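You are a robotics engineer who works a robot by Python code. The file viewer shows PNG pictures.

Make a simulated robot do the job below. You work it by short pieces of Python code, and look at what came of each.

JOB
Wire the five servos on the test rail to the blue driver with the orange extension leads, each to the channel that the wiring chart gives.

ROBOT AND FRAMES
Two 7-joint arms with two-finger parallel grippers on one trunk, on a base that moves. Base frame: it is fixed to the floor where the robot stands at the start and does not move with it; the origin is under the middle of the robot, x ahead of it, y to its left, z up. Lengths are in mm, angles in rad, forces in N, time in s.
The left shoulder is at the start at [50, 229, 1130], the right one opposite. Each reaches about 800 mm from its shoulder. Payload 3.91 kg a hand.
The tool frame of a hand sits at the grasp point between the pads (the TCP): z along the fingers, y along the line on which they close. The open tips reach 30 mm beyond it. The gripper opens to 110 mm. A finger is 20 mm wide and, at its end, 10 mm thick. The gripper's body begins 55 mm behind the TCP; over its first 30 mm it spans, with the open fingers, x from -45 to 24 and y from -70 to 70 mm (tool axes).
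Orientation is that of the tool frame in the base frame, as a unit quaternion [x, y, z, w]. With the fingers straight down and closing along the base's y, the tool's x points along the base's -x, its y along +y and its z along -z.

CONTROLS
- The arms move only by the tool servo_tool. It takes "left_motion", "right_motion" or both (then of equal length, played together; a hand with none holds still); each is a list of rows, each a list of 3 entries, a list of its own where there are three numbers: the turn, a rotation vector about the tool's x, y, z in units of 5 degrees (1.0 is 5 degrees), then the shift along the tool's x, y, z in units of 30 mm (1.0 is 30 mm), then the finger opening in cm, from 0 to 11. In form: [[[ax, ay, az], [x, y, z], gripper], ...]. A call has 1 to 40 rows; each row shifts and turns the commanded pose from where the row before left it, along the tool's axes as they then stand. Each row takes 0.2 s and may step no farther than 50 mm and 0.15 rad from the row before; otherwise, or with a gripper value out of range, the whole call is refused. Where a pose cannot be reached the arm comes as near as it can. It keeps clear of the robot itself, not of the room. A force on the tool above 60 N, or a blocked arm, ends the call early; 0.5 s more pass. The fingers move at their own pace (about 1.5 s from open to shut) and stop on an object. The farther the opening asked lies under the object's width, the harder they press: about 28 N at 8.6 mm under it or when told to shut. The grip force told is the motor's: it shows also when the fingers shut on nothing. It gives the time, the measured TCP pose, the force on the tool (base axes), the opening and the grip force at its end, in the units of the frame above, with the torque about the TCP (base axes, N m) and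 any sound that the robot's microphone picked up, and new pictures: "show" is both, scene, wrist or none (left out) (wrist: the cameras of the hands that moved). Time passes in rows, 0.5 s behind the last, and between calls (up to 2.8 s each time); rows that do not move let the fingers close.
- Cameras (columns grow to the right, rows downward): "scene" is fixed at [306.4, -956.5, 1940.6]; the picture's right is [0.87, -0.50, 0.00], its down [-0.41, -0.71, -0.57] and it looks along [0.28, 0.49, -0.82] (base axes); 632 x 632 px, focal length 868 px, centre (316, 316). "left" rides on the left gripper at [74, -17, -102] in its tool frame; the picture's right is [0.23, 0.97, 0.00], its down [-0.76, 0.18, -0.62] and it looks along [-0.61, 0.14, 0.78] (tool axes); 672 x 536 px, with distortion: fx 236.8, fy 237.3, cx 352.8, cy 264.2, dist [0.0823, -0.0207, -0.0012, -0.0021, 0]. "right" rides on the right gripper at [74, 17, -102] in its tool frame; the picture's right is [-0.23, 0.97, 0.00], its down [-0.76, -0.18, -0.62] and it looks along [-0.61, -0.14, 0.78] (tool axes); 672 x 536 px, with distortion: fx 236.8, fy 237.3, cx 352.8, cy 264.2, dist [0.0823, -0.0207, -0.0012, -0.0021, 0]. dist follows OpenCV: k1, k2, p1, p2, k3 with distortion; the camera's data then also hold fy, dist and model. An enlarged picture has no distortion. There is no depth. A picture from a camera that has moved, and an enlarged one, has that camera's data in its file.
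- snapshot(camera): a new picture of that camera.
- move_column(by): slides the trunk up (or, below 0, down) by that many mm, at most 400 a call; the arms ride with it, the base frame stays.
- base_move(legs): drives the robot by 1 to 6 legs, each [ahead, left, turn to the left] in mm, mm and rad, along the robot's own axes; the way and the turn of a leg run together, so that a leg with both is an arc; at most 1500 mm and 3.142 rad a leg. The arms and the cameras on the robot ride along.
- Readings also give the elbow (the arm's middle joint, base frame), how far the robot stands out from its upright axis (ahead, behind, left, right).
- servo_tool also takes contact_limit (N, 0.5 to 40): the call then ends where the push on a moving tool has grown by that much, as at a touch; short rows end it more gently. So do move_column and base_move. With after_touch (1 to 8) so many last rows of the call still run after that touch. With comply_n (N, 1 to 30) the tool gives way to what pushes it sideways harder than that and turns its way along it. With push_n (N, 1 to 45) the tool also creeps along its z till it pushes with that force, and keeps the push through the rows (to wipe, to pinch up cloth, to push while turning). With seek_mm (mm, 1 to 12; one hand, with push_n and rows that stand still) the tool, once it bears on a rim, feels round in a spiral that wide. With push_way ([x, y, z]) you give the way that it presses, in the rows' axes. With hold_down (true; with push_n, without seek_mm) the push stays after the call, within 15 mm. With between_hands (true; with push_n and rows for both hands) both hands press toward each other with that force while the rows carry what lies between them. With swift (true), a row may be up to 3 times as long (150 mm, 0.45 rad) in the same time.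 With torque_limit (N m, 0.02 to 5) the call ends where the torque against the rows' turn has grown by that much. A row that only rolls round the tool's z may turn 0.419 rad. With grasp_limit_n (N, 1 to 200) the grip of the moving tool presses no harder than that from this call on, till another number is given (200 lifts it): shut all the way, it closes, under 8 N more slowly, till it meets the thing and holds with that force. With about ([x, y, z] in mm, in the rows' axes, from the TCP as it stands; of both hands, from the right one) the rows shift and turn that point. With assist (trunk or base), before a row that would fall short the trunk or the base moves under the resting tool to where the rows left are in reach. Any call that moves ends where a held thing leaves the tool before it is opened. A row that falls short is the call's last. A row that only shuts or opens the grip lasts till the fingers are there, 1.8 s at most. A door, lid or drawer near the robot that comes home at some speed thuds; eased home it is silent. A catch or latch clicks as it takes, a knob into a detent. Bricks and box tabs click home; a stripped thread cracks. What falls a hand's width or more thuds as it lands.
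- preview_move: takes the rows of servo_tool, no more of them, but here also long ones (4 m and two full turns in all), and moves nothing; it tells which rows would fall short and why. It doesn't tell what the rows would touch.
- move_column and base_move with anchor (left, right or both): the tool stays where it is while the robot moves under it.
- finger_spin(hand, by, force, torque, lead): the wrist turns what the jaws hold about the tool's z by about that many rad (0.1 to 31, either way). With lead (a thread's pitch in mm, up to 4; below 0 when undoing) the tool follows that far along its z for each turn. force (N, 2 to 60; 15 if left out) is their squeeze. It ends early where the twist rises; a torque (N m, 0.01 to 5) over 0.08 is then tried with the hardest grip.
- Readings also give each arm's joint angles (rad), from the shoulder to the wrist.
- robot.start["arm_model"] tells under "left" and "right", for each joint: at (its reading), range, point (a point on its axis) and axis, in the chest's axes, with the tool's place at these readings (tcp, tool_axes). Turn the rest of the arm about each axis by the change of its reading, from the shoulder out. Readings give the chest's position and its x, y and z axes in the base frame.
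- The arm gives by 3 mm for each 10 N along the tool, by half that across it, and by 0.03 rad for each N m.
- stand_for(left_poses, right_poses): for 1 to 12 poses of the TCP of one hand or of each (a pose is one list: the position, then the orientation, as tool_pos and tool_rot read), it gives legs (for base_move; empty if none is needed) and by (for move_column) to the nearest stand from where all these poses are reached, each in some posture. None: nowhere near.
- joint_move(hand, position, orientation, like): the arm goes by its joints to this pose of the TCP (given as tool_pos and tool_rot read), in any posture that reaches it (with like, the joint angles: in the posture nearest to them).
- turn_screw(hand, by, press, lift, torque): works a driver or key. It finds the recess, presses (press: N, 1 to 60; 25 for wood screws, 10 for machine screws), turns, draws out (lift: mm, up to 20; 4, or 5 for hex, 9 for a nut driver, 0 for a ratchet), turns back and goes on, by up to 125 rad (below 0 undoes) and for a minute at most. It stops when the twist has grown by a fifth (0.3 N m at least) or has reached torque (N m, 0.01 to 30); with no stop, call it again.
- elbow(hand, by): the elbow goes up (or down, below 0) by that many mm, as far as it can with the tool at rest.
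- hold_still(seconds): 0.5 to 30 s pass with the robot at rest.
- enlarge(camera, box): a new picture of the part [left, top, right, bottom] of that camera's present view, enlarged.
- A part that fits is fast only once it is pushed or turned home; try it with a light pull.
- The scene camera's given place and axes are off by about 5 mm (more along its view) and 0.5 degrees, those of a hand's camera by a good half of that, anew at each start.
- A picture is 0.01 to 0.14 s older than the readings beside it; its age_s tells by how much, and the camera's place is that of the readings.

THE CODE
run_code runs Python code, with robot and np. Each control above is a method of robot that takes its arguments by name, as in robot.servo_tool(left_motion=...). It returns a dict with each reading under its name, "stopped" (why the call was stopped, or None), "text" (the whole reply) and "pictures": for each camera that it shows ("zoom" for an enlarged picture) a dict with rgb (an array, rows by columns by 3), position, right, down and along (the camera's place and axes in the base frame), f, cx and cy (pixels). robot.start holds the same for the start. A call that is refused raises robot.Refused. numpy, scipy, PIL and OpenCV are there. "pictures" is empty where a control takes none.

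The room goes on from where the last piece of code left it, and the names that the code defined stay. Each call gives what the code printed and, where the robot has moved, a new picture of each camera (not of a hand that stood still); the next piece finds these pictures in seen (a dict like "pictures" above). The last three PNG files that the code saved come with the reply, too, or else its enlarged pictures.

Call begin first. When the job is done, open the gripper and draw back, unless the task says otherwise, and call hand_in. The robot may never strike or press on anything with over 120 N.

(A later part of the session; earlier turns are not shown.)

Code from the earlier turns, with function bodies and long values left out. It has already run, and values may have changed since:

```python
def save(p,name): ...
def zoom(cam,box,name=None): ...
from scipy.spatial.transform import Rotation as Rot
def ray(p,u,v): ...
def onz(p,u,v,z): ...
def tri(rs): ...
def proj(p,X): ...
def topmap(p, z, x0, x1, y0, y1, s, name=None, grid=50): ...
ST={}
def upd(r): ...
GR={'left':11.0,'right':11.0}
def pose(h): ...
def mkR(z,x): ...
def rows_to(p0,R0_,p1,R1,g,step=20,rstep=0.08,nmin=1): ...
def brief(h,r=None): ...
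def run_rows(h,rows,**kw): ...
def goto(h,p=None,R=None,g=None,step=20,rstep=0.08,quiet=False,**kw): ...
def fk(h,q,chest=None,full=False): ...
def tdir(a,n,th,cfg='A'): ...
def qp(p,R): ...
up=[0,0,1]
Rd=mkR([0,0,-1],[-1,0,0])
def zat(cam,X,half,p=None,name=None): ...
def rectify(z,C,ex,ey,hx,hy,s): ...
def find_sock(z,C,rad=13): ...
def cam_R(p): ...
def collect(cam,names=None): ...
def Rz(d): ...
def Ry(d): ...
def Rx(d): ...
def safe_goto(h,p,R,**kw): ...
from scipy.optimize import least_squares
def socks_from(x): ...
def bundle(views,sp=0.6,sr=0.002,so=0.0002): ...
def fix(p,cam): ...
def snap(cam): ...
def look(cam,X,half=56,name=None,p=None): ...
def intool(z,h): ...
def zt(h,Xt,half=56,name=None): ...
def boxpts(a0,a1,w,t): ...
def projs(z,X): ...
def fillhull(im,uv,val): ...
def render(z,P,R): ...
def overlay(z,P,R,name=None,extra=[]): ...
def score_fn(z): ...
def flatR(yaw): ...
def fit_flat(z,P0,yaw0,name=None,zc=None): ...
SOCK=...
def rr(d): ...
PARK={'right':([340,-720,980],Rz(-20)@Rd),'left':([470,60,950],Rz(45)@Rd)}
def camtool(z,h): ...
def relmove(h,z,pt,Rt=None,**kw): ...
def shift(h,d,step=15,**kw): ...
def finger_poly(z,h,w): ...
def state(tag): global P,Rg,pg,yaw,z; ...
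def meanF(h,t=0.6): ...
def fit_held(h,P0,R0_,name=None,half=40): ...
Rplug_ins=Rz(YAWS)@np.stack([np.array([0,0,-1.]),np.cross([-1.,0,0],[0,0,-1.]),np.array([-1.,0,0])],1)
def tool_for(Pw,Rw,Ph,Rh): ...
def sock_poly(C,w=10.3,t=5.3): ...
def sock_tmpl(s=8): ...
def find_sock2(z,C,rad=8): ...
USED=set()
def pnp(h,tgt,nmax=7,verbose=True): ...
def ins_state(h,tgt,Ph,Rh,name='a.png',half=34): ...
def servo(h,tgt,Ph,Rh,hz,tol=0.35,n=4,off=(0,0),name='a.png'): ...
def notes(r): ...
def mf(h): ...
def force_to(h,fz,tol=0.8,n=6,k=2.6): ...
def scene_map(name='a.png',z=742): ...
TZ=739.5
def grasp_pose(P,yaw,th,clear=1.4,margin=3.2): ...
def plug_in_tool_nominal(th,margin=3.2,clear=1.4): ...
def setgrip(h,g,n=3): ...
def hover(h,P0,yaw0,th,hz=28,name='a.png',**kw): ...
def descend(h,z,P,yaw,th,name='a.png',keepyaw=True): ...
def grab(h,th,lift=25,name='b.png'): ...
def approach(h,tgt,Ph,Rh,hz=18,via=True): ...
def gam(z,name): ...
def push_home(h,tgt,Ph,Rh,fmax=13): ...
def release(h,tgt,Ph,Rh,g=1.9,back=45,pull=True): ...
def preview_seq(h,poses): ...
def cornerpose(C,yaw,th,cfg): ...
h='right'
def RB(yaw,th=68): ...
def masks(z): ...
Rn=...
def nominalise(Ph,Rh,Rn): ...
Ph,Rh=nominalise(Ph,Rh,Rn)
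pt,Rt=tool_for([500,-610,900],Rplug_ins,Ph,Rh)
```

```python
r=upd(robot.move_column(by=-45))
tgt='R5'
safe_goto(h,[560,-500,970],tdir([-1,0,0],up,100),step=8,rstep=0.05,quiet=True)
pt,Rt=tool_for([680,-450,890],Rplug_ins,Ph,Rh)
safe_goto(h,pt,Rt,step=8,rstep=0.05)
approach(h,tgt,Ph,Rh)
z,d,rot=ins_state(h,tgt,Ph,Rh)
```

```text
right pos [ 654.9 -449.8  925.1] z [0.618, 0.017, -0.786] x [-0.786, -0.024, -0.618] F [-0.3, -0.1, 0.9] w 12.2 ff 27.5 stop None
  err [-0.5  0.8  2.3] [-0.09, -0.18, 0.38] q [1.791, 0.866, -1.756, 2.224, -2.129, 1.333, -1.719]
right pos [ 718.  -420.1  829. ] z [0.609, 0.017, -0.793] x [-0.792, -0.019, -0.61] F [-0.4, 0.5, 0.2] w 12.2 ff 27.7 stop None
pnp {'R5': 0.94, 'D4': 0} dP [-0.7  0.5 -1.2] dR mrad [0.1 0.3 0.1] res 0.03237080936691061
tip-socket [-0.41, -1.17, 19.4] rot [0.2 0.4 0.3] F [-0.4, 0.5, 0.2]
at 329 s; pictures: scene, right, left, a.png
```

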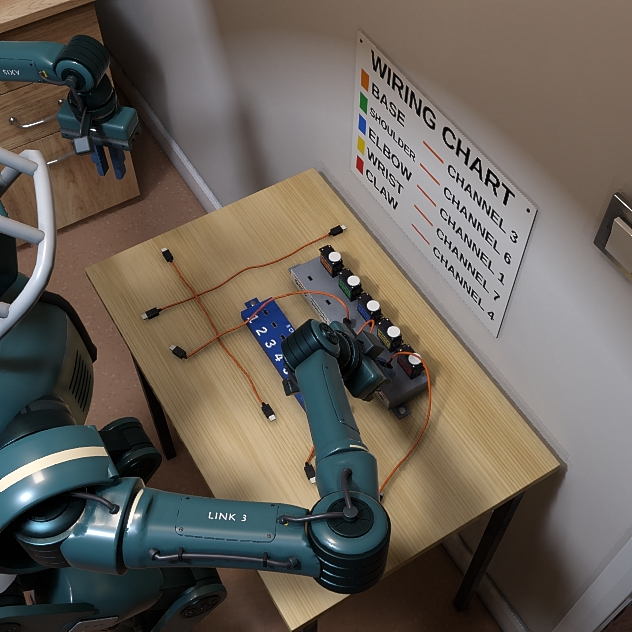

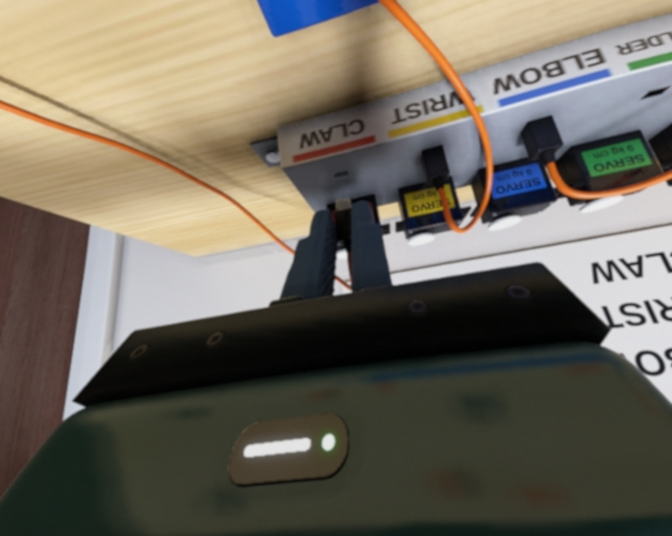

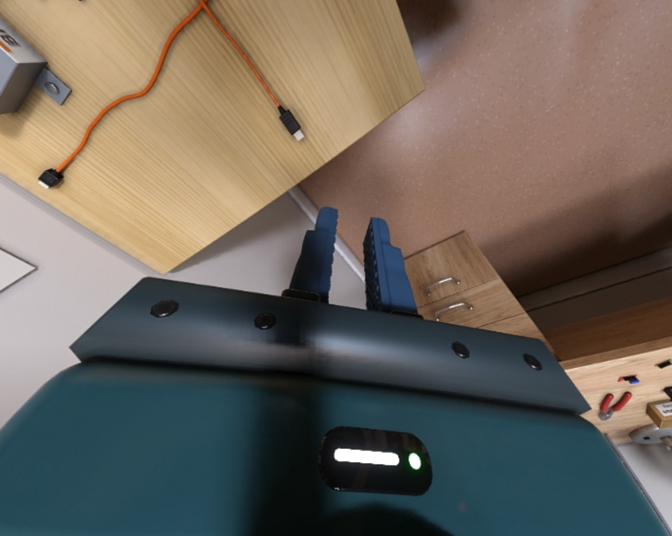

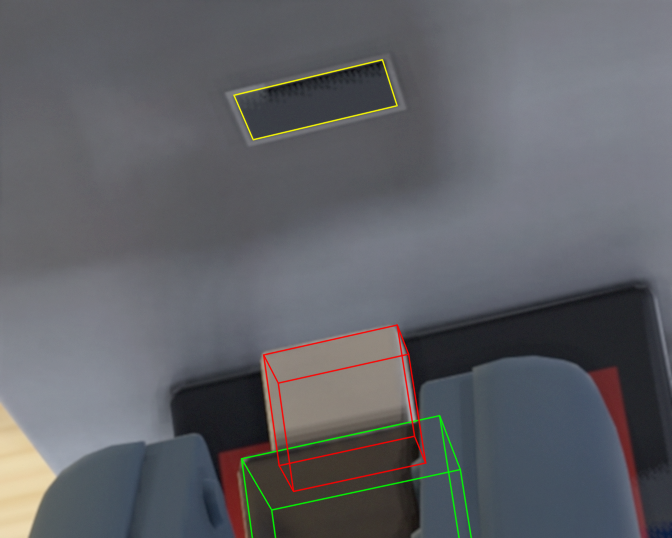

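```python
import inspect
def pnp(h,tgt,nmax=6,verbose=True):
    raw=robot.snapshot(camera=h)['pictures'][h];p=fix(raw,h);R0_=cam_R(p);P0_=p['position'];obs={};qs={}
    def vis(k):
        d=SOCK[k]-P0_
        if d@p['along']<0.52*np.linalg.norm(d): return False
        u,v=proj(p,SOCK[k]);return 9<u<663 and 8<v<270
    cand=[k for k in SOCK if k not in USED and vis(k)]
    cand.sort(key=lambda k:np.linalg.norm(SOCK[k]-SOCK[tgt]))
    for k in cand:
        z=look(h,SOCK[k],56,p=p);X,q=find_sock2(z,SOCK[k]);qs[k]=round(q,2)
        if X is None or q<0.8: continue
        d=cam_R(z).T@(X-z['position']);obs[k]=d[:2]/d[2]
        if len(obs)>=nmax:break
    def res(v):
        R=Rot.from_rotvec(v[3:]).as_matrix()@R0_;out=[]
        for k,o in obs.items():
            d=R.T@(SOCK[k]-P0_-v[:3]);out+=list((d[:2]/d[2]-o)/(0.0004 if k==tgt else 0.001*(1+o@o)))
        return np.array(out+list(v[:3]/1.5)+list(v[3:]/0.002))
    s=least_squares(res,np.zeros(6),x_scale=[1,1,1,.001,.001,.001],loss='soft_l1');v=s.x
    if verbose: print('pnp',qs,'dP',v[:3],'res %.2f'%(np.abs(s.fun[:-6]).max() if obs else -1))
    def corr(z):
        q=dict(z);R=Rot.from_rotvec(v[3:]).as_matrix()@R0_;q['position']=P0_+v[:3];q['right'],q['down'],q['along']=R[:,0],R[:,1],R[:,2];return q
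    return corr,p
Ph=Ph+Rh@np.array([0,0,0.3])
z,d,rot=servo(h,tgt,Ph,Rh,4.5,tol=0.55,off=(0,0))
r=shift(h,[0,0,-9],step=0.5,contact_limit=4)
z,d,rot=ins_state(h,tgt,Ph,Rh);gam(z,'b.png')
```

```text
pnp {'R5': 0.94, 'R2': 0.92} dP [-0.   0.5 -1.7] res 0.09
tip-socket [-0.04, -1.25, 18.92] rot [0.1 0.4 0.3] F [-0.4, 0.5, 0.2]
pnp {'R5': 0.83, 'R2': 0.8} dP [-0.5 -1.3 -0.7] res 0.03
tip-socket [-0.61, 0.22, 4.03] rot [0.1 0.4 0.1] F [0.2, -0.5, -0.4]
pnp {'R5': 0.85, 'R2': 0.8} dP [-0.4 -0.5 -0.6] res 0.02
tip-socket [-1.36, 0.42, 5.12] rot [0.1 0.4 0.2] F [0.1, 0.1, 0.3]
pnp {'R5': 0.81} dP [-0.1 -0.3 -0. ] res 0.01
tip-socket [1.18, -0.77, 3.98] rot [0.1 0.4 0.2] F [-0.2, 0.1, -0.3]
pnp {'R5': 0.86} dP [-0.4  0.  -0.8] res 0.02
tip-socket [1.04, 0.31, 4.53] rot [0.1 0.4 0.2] F [0.4, 0.2, 0.1]
pnp {'R5': 0.58} dP [0. 0. 0.] res -1.00
tip-socket [2.17, 0.14, -2.68] rot [ 0.2 -0.   0.4] F [0.7, 0.3, 4.1]
at 336 s; pictures: scene, right, a.png, b.png
```

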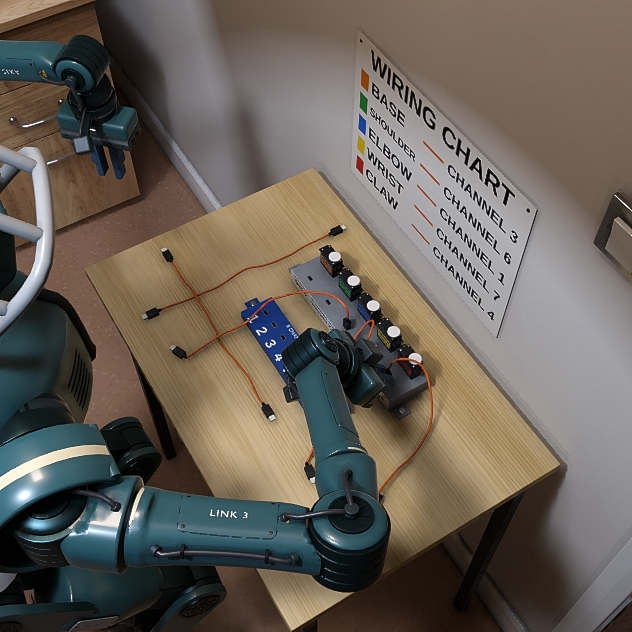

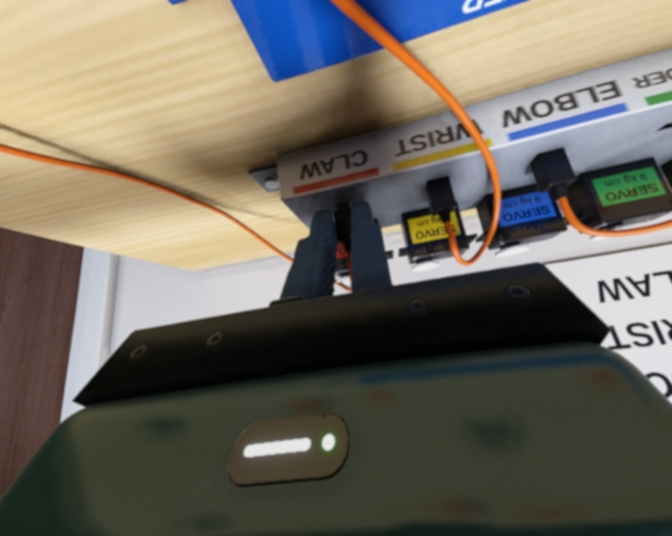

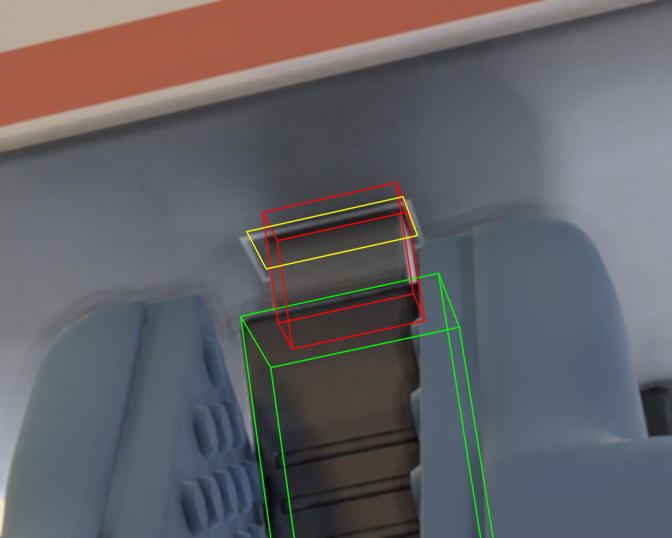

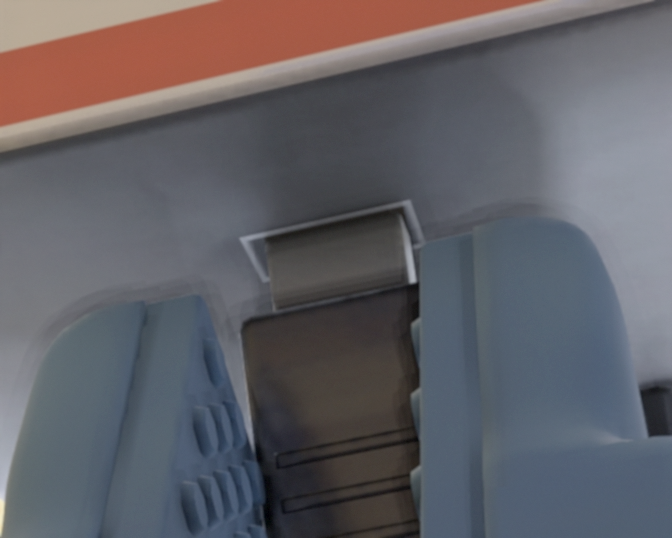

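```python
def push_on(h,tgt,Ph,Rh,fmax=13):
    for i in range(10):
        f=mf(h)
        if f[2]>fmax:break
        lat=np.clip(f[:2]/8,-0.6,0.6)
        r=shift(h,[lat[0],lat[1],-3 if f[2]<8 else -2],step=0.5,contact_limit=9)
        print('  F',f,'->',ST[h+'_force'],'z',pose(h)[0][2])
    z,d,rot=ins_state(h,tgt,Ph,Rh);gam(z,'b.png');return z,d
print(pose(h)[0])
z,d=push_on(h,tgt,Ph,Rh)
```

```text
[ 718.1 -418.4  807.1]
  F [1.  0.4 3.4] -> [-0.4, -1.6, 5.7] z 806.7
  F [-0.8 -1.4  6.3] -> [-0.5, -1.8, 8.5] z 805.2
  F [ 0.7 -1.8  7.4] -> [3.0, 0.0, 7.1] z 800.5
  F [ 2.1 -0.   6.5] -> [-0.8, -3.2, 11.5] z 800.3
  F [-2.  -2.2 10.9] -> [-3.8, -3.2, 13.9] z 800.2
pnp {'R5': 0.5} dP [0. 0. 0.] res -1.00
tip-socket [1.15, 0.31, -8.73] rot [ 0.2 -0.7  0.1] F [-3.1, -2.9, 14.8]
at 346 s; pictures: scene, right, a.png, b.png
```

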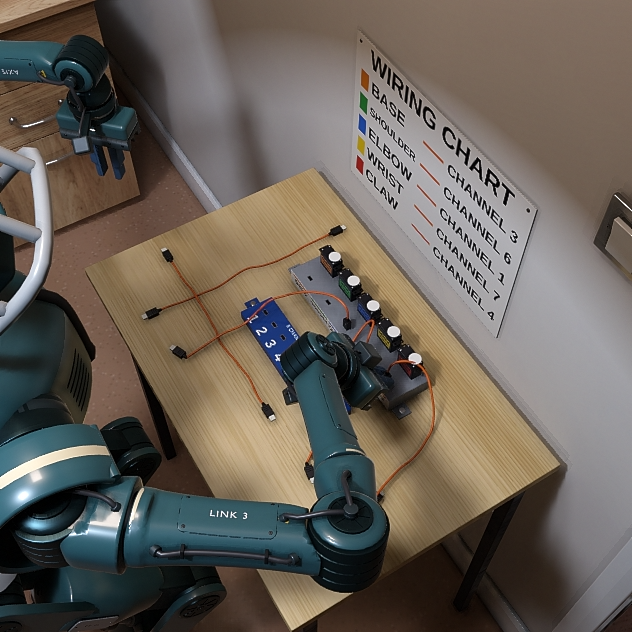

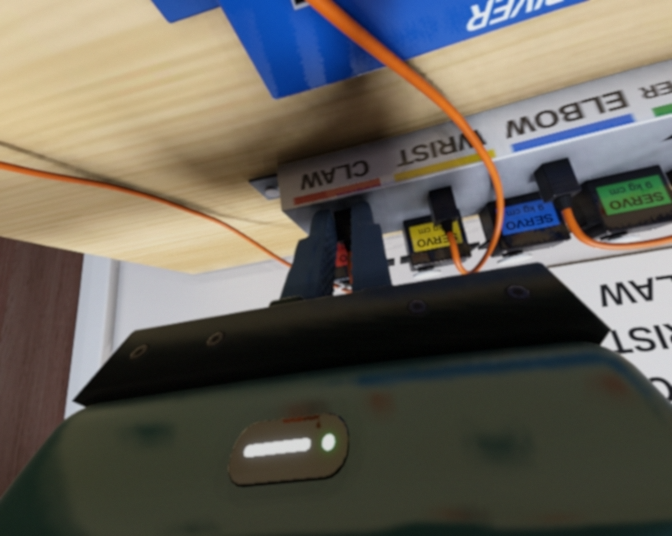

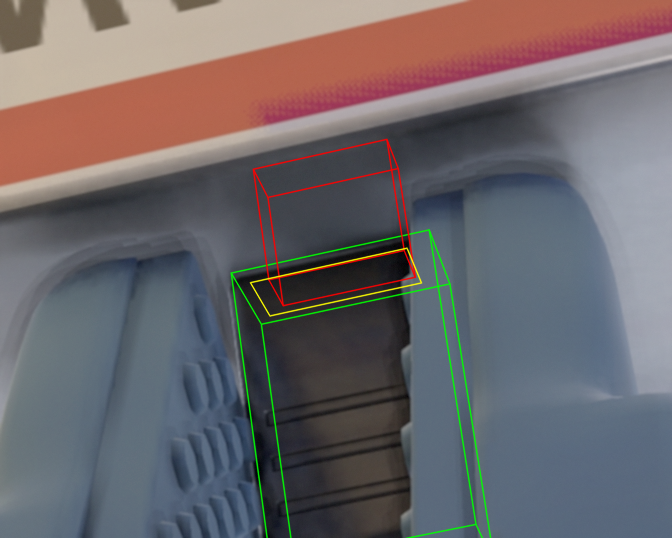

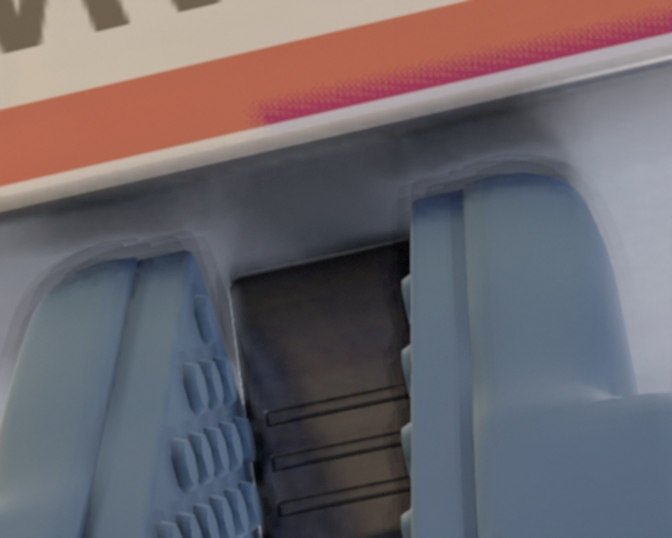

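```python
release(h,tgt,Ph,Rh)
pc,Rc=pose(h);shift(h,-Rc[:,2]*50+[-20,0,0],step=8);brief(h)
shift(h,[-20,0,60],step=10)
PARK['right']=([400,-730,980],Rz(-20)@Rd)
safe_goto(h,*PARK['right'],quiet=True)
scene_map('b.png')
```

```text
F [-2.5 -2.5 14.5]
  F [-0.8 -0.5 11.6]
  F [0.8 0.1 7. ]
  F [ 1.7  1.2 -0. ]
  F [ 2.3  1.6 -0.1]
  F [2.3 1.4 0.3]
pnp {'R5': 0.49} dP [0. 0. 0.] res -1.00
tip-socket [1.6, 1.61, -8.5] rot [0.4 0.1 0.3] F [2.6, 1.4, -1.3]
  F [ 2.9  1.8 -1.4]
  F [0.4 0.2 0.1]
  F [-1.6 -1.8  7. ]
  F [-1.6 -0.9  7.1]
  F [ 2.5 -0.9  2.3]
right pos [ 718.1 -419.1  800. ] z [0.613, 0.018, -0.79] x [-0.79, -0.015, -0.613] F [-1.0, 0.6, 1.1] w 18.8 ff 0.1 stop None
right pos [ 690.8 -420.1  833.8] z [0.614, 0.018, -0.789] x [-0.789, -0.015, -0.615] F [0.0, -0.4, -0.8] w 18.9 ff 0.0 stop None
right pos [ 639.7 -419.7  873.6] z [0.614, 0.018, -0.789] x [-0.789, -0.015, -0.615] F [-0.2, 0.0, -0.4] w 18.9 ff 0.0 stop None
at 370 s; pictures: scene, right, a.png, b.png
```

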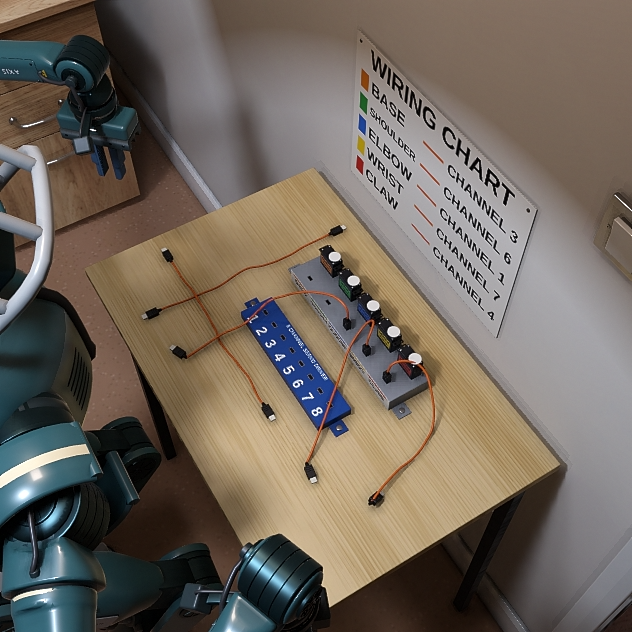

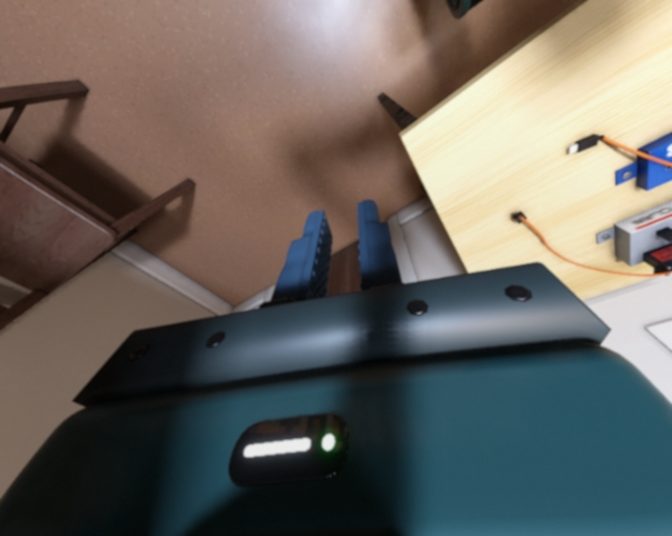

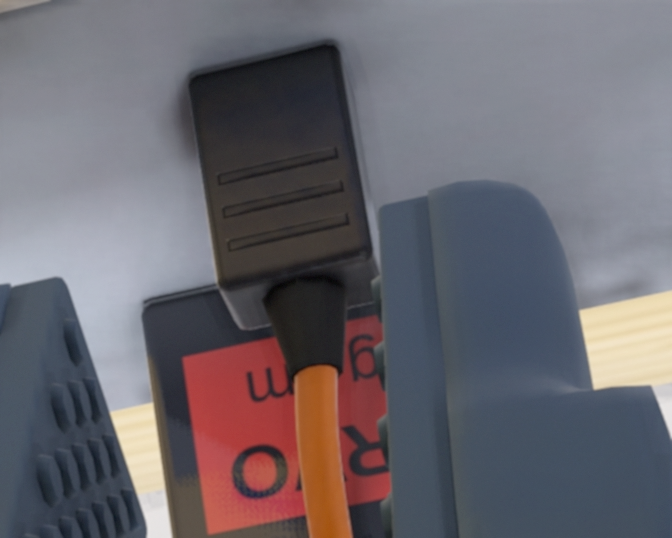

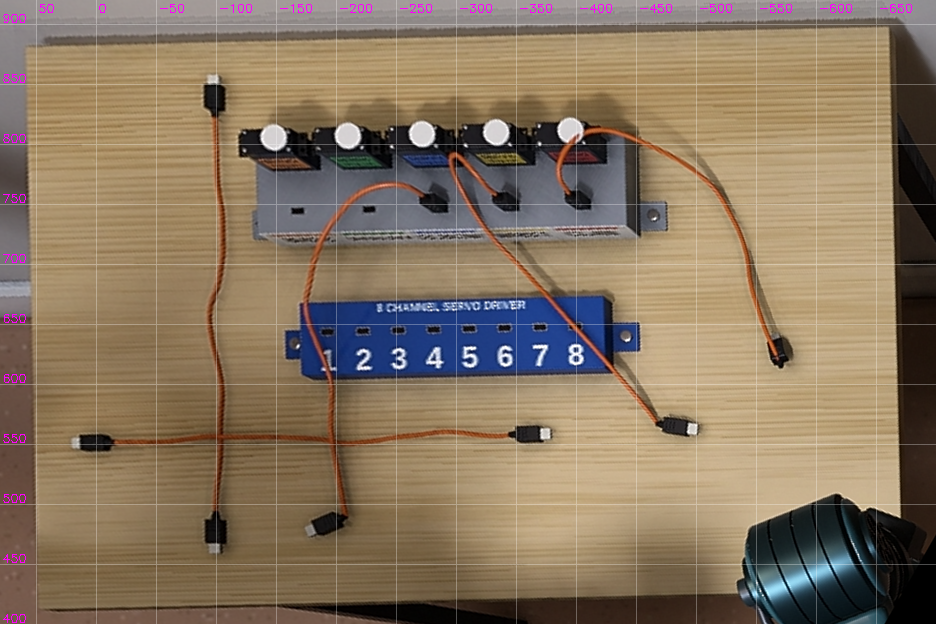

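```python
def scene_fit(P0,yaw0,name=None):
    z=look('scene',P0,20);return fit_flat(z,np.array(P0,float),yaw0,name)
P,yaw=scene_fit([480,-185,TZ+4],115,'b.png')
h='right';GR[h]=2.1
g=grasp_pose(P,yaw,37)
seq=[([500,-450,930],Rz(-50)@Rd),(g[0]+[0,0,90],g[1]),g]
preview_seq(h,seq)
for p,R in seq[:2]: safe_goto(h,p,R,quiet=True)
z,P,yaw=hover(h,P,yaw,37)
```

```text
plug [ 479.8 -185.8  743.5] yaw 112.7 q 0.71
[2, 4, 5] every row is in reach
plug [ 480.5 -185.3  743.5] yaw 113.3 q 0.69
right pos [ 493.5 -217.9  796.9] z [-0.306, 0.74, -0.599] x [-0.236, 0.551, 0.8] F [0.5, -0.1, -0.5] w 20.9 ff 0.1 stop None
elbow [478.6, -650.1, 918.8] [1.026, 0.51, -1.475, 1.922, -1.443, 0.834, -0.838]
at 378 s; pictures: scene, right, b.png, a.png
```

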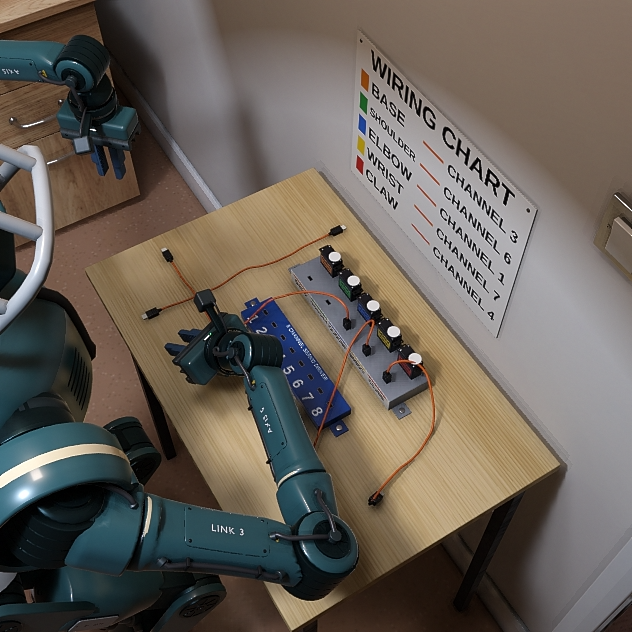

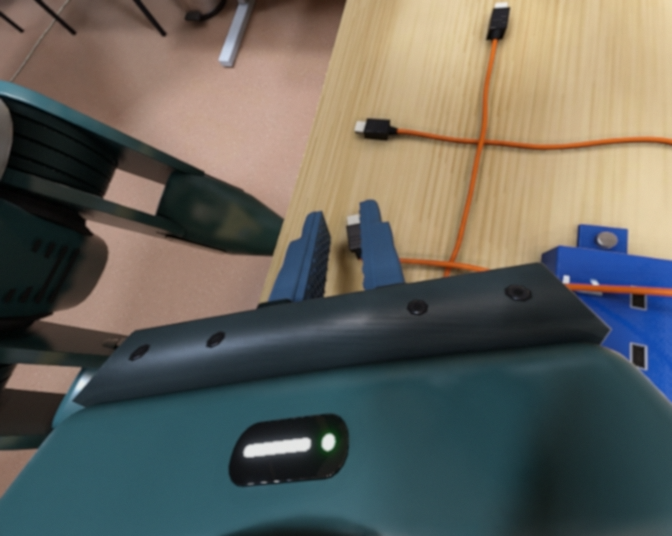

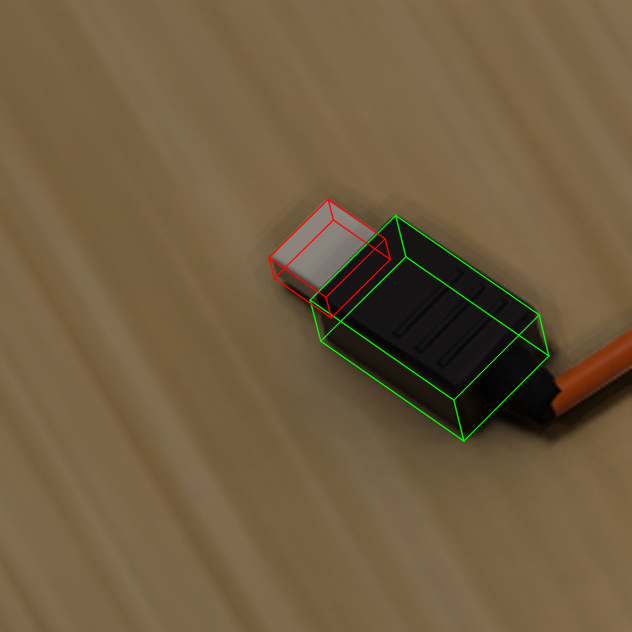

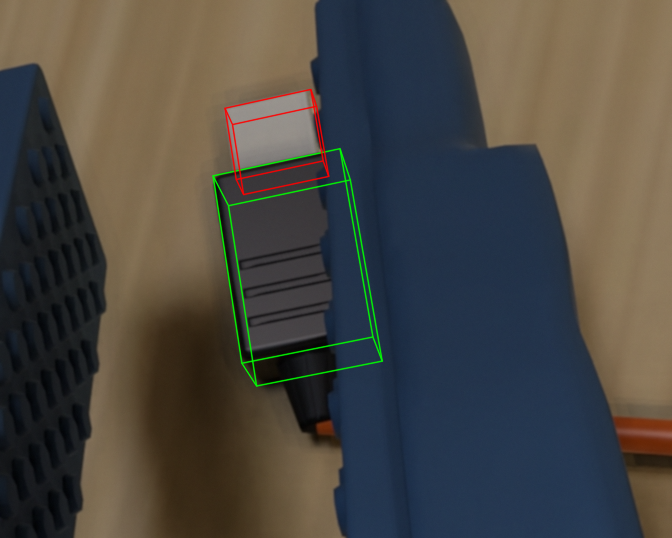

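```python
z,P,ea=descend(h,z,P,113,37)
if abs(ea[0])<1.3 and abs(ea[1])<2.5:
    Ph,Rh,Rn=grab(h,37)
```

```text
plug [ 481.9 -183.   743.5] yaw 113.0 q 0.76
  e(a,w,z) [ -0.5  -0.1 -13.8]
STOPPED stopped in row 12 (right hand): the force on the tool changed by as much as was asked; the commanded pose now lies on the row's line, as far along as the tool got
  corner z 739.1845265663435 F [0.2, -0.2, 0.7]
plug [ 480.7 -183.8  741.9] yaw 113.3 q 0.74
  e(a,w,z) [ 1.5 -0.3  0. ]
no touch
  corner z 739.8596125915502 F [2.1, 0.4, 1.6]
plug [ 479.3 -184.6  742.6] yaw 112.7 q 0.75
  e(a,w,z) [-0.1  1.7  0.2]
right pos [ 493.9 -214.8  766.8] z [-0.311, 0.74, -0.596] x [-0.232, 0.549, 0.803] F [-0.6, -0.9, 0.7] w 11.7 ff 27.4 stop None
right pos [ 494.1 -215.2  789.1] z [-0.31, 0.739, -0.598] x [-0.234, 0.55, 0.802] F [-0.3, 0.2, -0.1] w 11.7 ff 27.9 stop None
held dev a,w,n,pitch,yaw [-1.1  1.   2.   3.  -4. ] P [ 2.2 -1.  38.5]
at 389 s; pictures: scene, right, a.png, b.png
```

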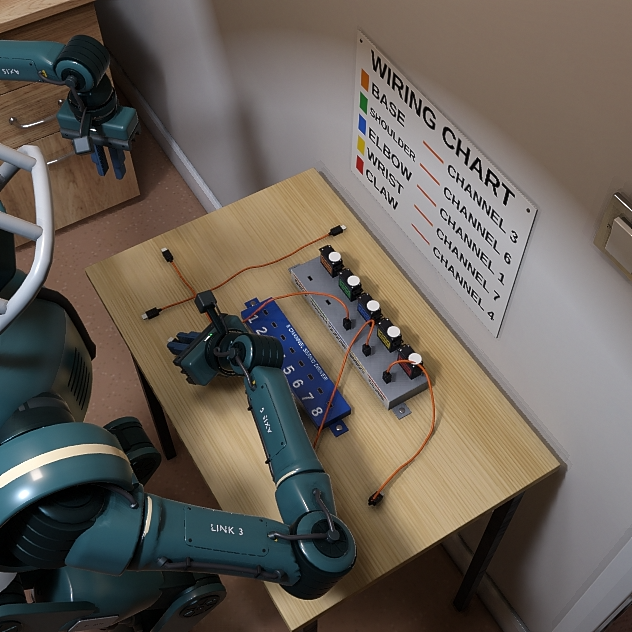

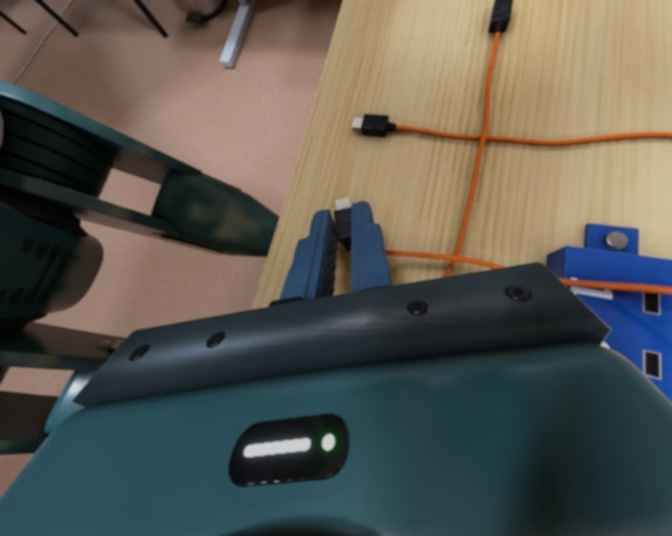

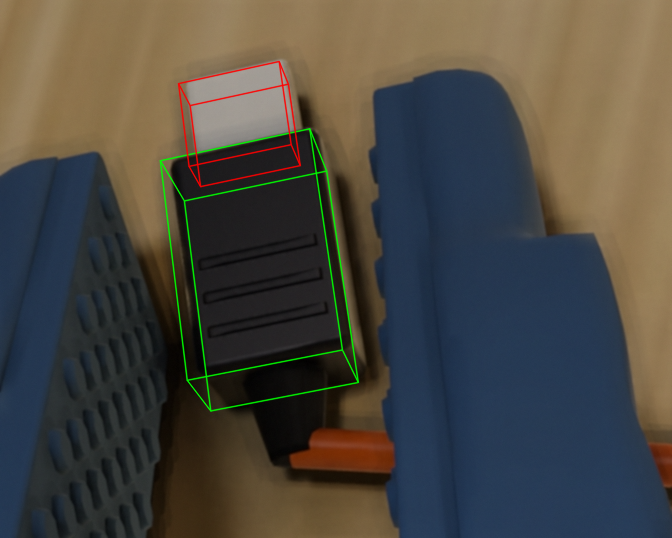

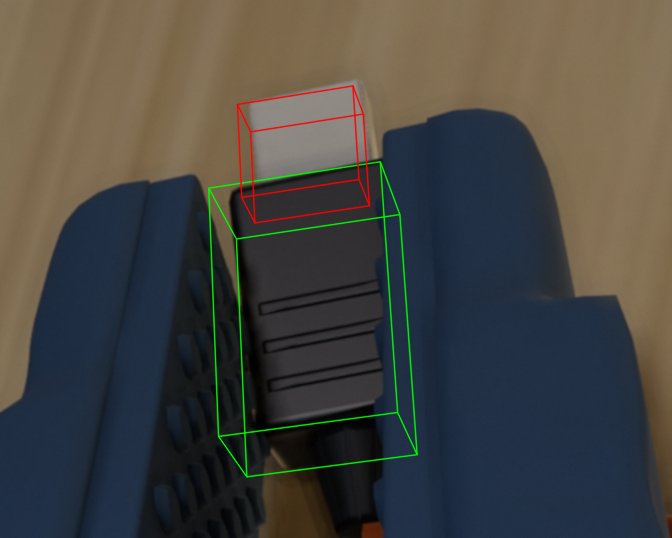

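```python
def held_from_tip(h,th,c1,c2,ndev,z=None,name='a.png'):
    Pn,Rn=plug_in_tool_nominal(th)
    if z is None: z=zt(h,Pn-Rn[:,0]*6,40)
    o,d=ray(z,(c1[0]+c2[0])/2,(c1[1]+c2[1])/2);n=Rn[:,2]
    X=o+d*(((Pn+n*(2+ndev))-o)@n)/(d@n);Ph=X-2*n-8*Rn[:,0]
    print('dev a,w,n',Rn.T@(Ph-Pn));overlay(z,Ph,Rn,name);return Ph,Rn.copy()
PhE,RhE=held_from_tip(h,37,(247,104),(364,79),-0.5)
seq=[([530,-260,850],pose(h)[1]),([580,-400,890],tdir(Rz(150)[:,0],up,70)),([610,-490,890],tdir(Rz(170)[:,0],up,90))]
preview_seq(h,seq)
for p,R in seq:
    r=goto(h,p,R,step=6,rstep=0.04,contact_limit=3,quiet=True);brief(h)
    if r['stopped']:break
```

```text
dev a,w,n [ 0.2 -0.1 -0.5]
[1, 3, 4] every row is in reach
right pos [ 531.  -259.6  851.1] z [-0.31, 0.739, -0.598] x [-0.234, 0.55, 0.802] F [0.0, -0.2, 0.2] w 11.7 ff 28.2 stop None
right pos [ 579.9 -397.4  891.3] z [-0.3, 0.174, -0.938] x [-0.813, 0.467, 0.347] F [-0.3, -0.7, -0.2] w 11.7 ff 28.1 stop None
right pos [ 609.6 -492.9  891.3] z [0.002, -0.002, -1.0] x [-0.985, 0.171, -0.002] F [-0.2, -0.3, 0.2] w 11.7 ff 27.9 stop None
at 404 s; pictures: scene, right, a.png
```

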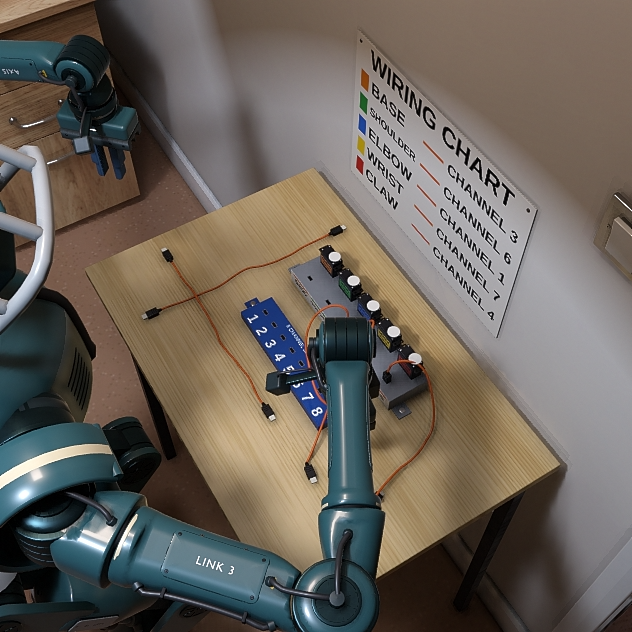

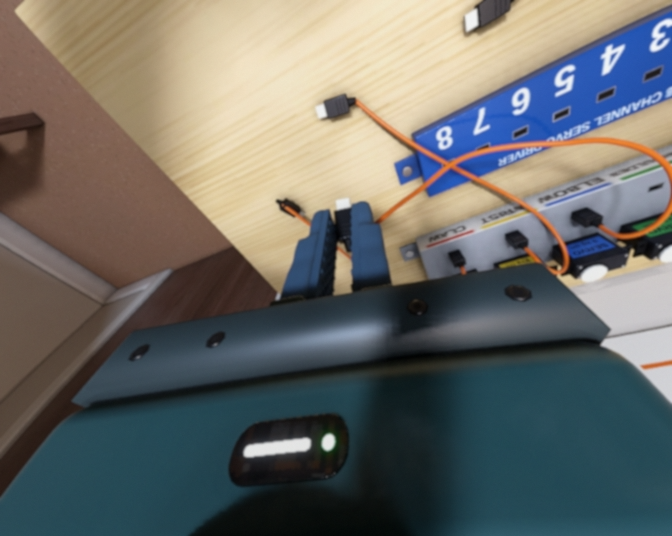

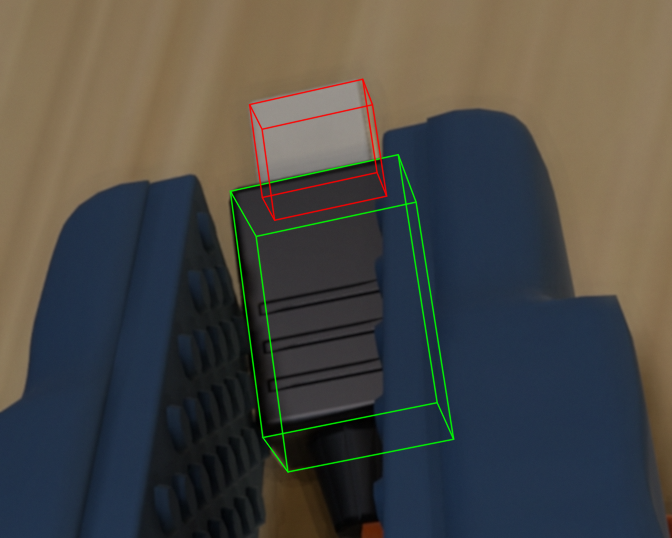

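```python
h='left';GR[h]=2.1
P,yaw=scene_fit([558,-372,TZ+4],-90)
g=grasp_pose(P,yaw,35)
seq=[([520,-150,930],tdir([0,-1,0],up,55)),(g[0]+[0,0,70],g[1]),g]
preview_seq(h,seq)
for p,R in seq[:2]: safe_goto(h,p,R,quiet=True)
z,P,yaw=hover(h,P,yaw,35)
```

```text
plug [ 558.8 -373.   743.5] yaw -88.6 q 0.65
[2, 4, 5] every row is in reach
plug [ 562.8 -370.5  743.5] yaw -89.7 q 0.84
left pos [ 557.7 -340.4  794.8] z [0.022, -0.821, -0.571] x [0.015, -0.571, 0.821] F [-0.3, -0.5, 0.4] w 20.9 ff 0.0 stop None
elbow [514.5, 86.5, 1026.6] [1.499, 0.541, -2.012, 1.965, -1.611, 0.199, -0.241]
at 410 s; pictures: scene, left, a.png
```

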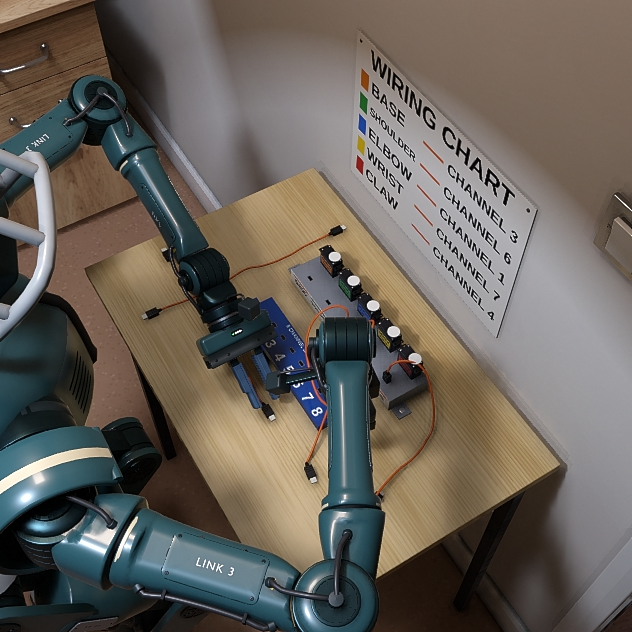

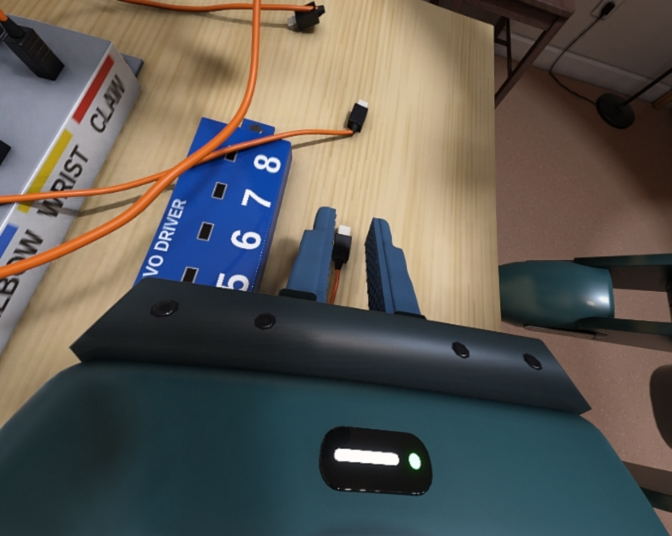

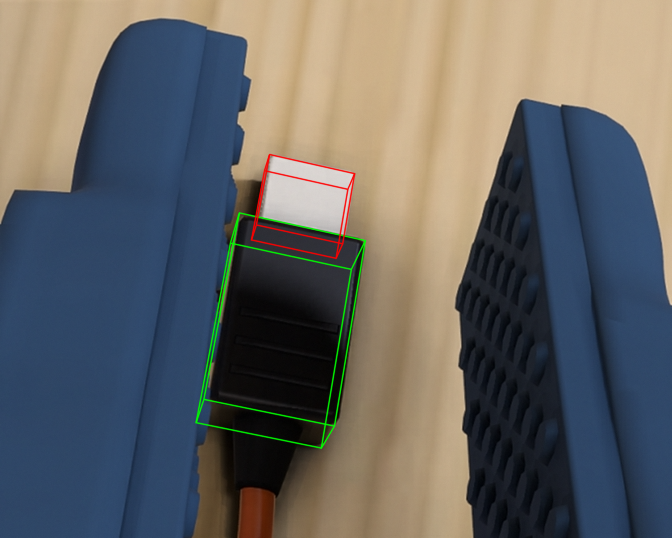

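```python
z,P,ea=descend(h,z,P,-89,35)
if abs(ea[0])<1.3 and abs(ea[1])<2.5:
    Ph,Rh,Rn=grab(h,35)
```

```text
plug [ 562.1 -371.6  743.5] yaw -89.3 q 0.84
  e(a,w,z) [  1.4   0.1 -12.7]
plug [ 562.6 -370.6  743.5] yaw -89.3 q 0.80
  e(a,w,z) [-1.9  1.4 -9.5]
plug [ 562.  -369.9  743.5] yaw -89.1 q 0.81
  e(a,w,z) [  0.6  -1.  -11.1]
STOPPED stopped in row 13 (left hand): the force on the tool changed by as much as was asked; the commanded pose now lies on the row's line, as far along as the tool got
  corner z 742.7997413591053 F [0.3, 0.6, 1.1]
plug [ 563.3 -370.4  745.5] yaw -89.0 q 0.79
  e(a,w,z) [-1.2 -0.1  0.3]
STOPPED stopped in row 8 (left hand): the force on the tool changed by as much as was asked; the commanded pose now lies on the row's line, as far along as the tool got
  corner z 740.9982334653913 F [0.2, 0.9, 0.3]
plug [ 562.1 -371.6  743.7] yaw -89.1 q 0.80
  e(a,w,z) [-0.7  0.5  0.2]
left pos [ 558.6 -337.6  764.4] z [0.017, -0.821, -0.571] x [0.012, -0.571, 0.821] F [0.5, -0.8, 1.4] w 12.1 ff 28.0 stop None
left pos [ 557.5 -336.4  790.1] z [0.018, -0.819, -0.573] x [0.013, -0.573, 0.819] F [0.2, -0.7, -0.1] w 12.1 ff 27.9 stop None
held dev a,w,n,pitch,yaw [-0.5 -0.3 -0.8  0.9 -0.1] P [-0.4  0.3 40.6]
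at 423 s; pictures: scene, left, a.png, b.png
```

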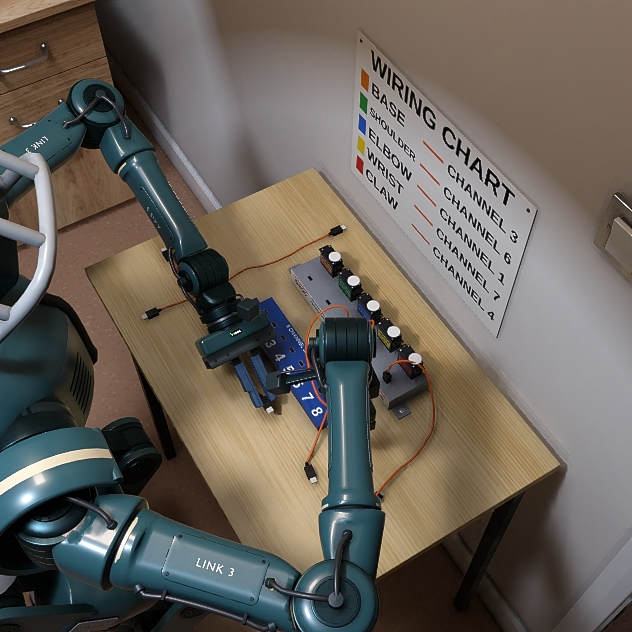

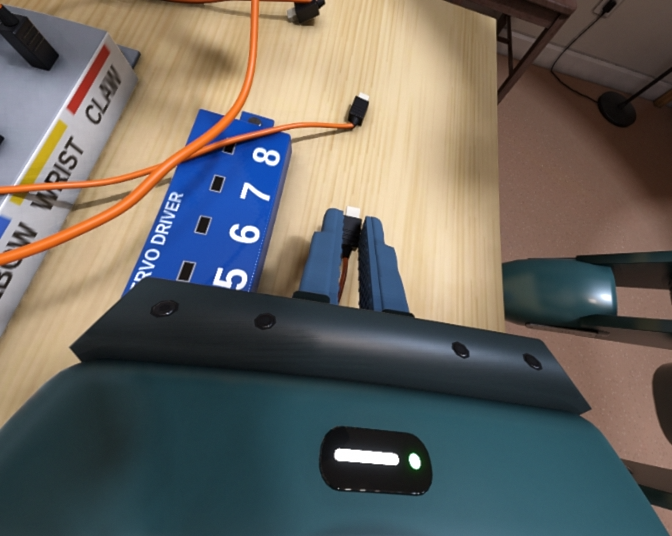

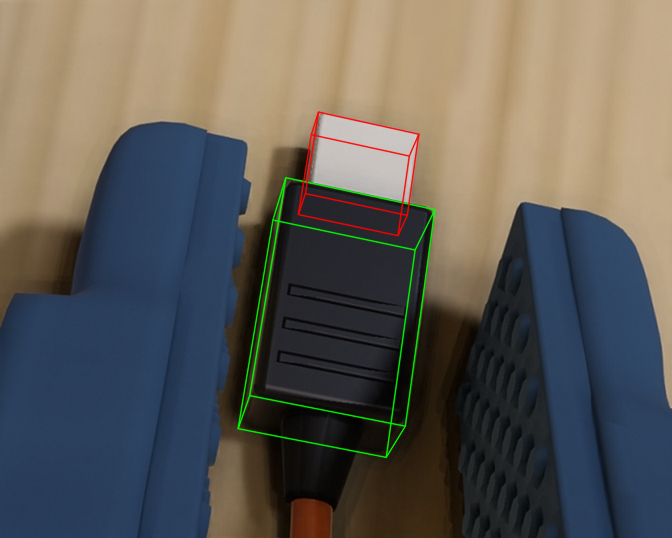

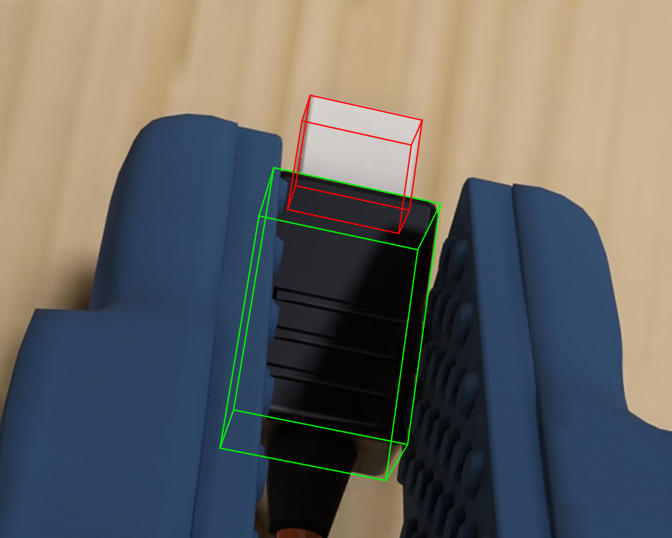

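```python
Ph,Rh=held_from_tip(h,35,(310,95),(422,120),-0.1,name=None)
tgt='R2'
safe_goto(h,[560,-300,880],pose(h)[1],step=8,quiet=True)
pt,Rt=tool_for([650,-215,870],Rplug_ins,Ph,Rh)
safe_goto(h,pt,Rt,step=8,rstep=0.05)
pt,Rt=tool_for(SOCK[tgt]+[0,25,50],Rplug_ins,Ph,Rh);safe_goto(h,pt,Rt,step=8,quiet=True)
approach(h,tgt,Ph,Rh,via=False)
z,d,rot=ins_state(h,tgt,Ph,Rh)
```

```text
dev a,w,n [-1.  -0.2 -0.1]
left pos [ 626.5 -217.3  902.9] z [0.572, 0.006, -0.82] x [-0.82, -0.019, -0.572] F [0.0, -0.4, 0.2] w 12.1 ff 28.2 stop None
  err [-0.6 -1.6  0.4] [-0.35, 0.08, -0.2] q [2.1, 0.412, -2.075, 2.162, -1.951, 1.187, -1.274]
left pos [ 712.6 -244.3  826. ] z [0.574, 0.017, -0.819] x [-0.819, -0.02, -0.574] F [0.5, 0.2, -0.3] w 12.1 ff 27.9 stop None
pnp {'R2': 0.95, 'R1': 0.93, 'D1': 0.88} dP [ 1.5 -0.  -0.7] res 0.64
tip-socket [-2.01, 0.62, 16.58] rot [ 0.1 -0.1  0.3] F [0.5, 0.2, -0.3]
at 439 s; pictures: scene, left, a.png
```

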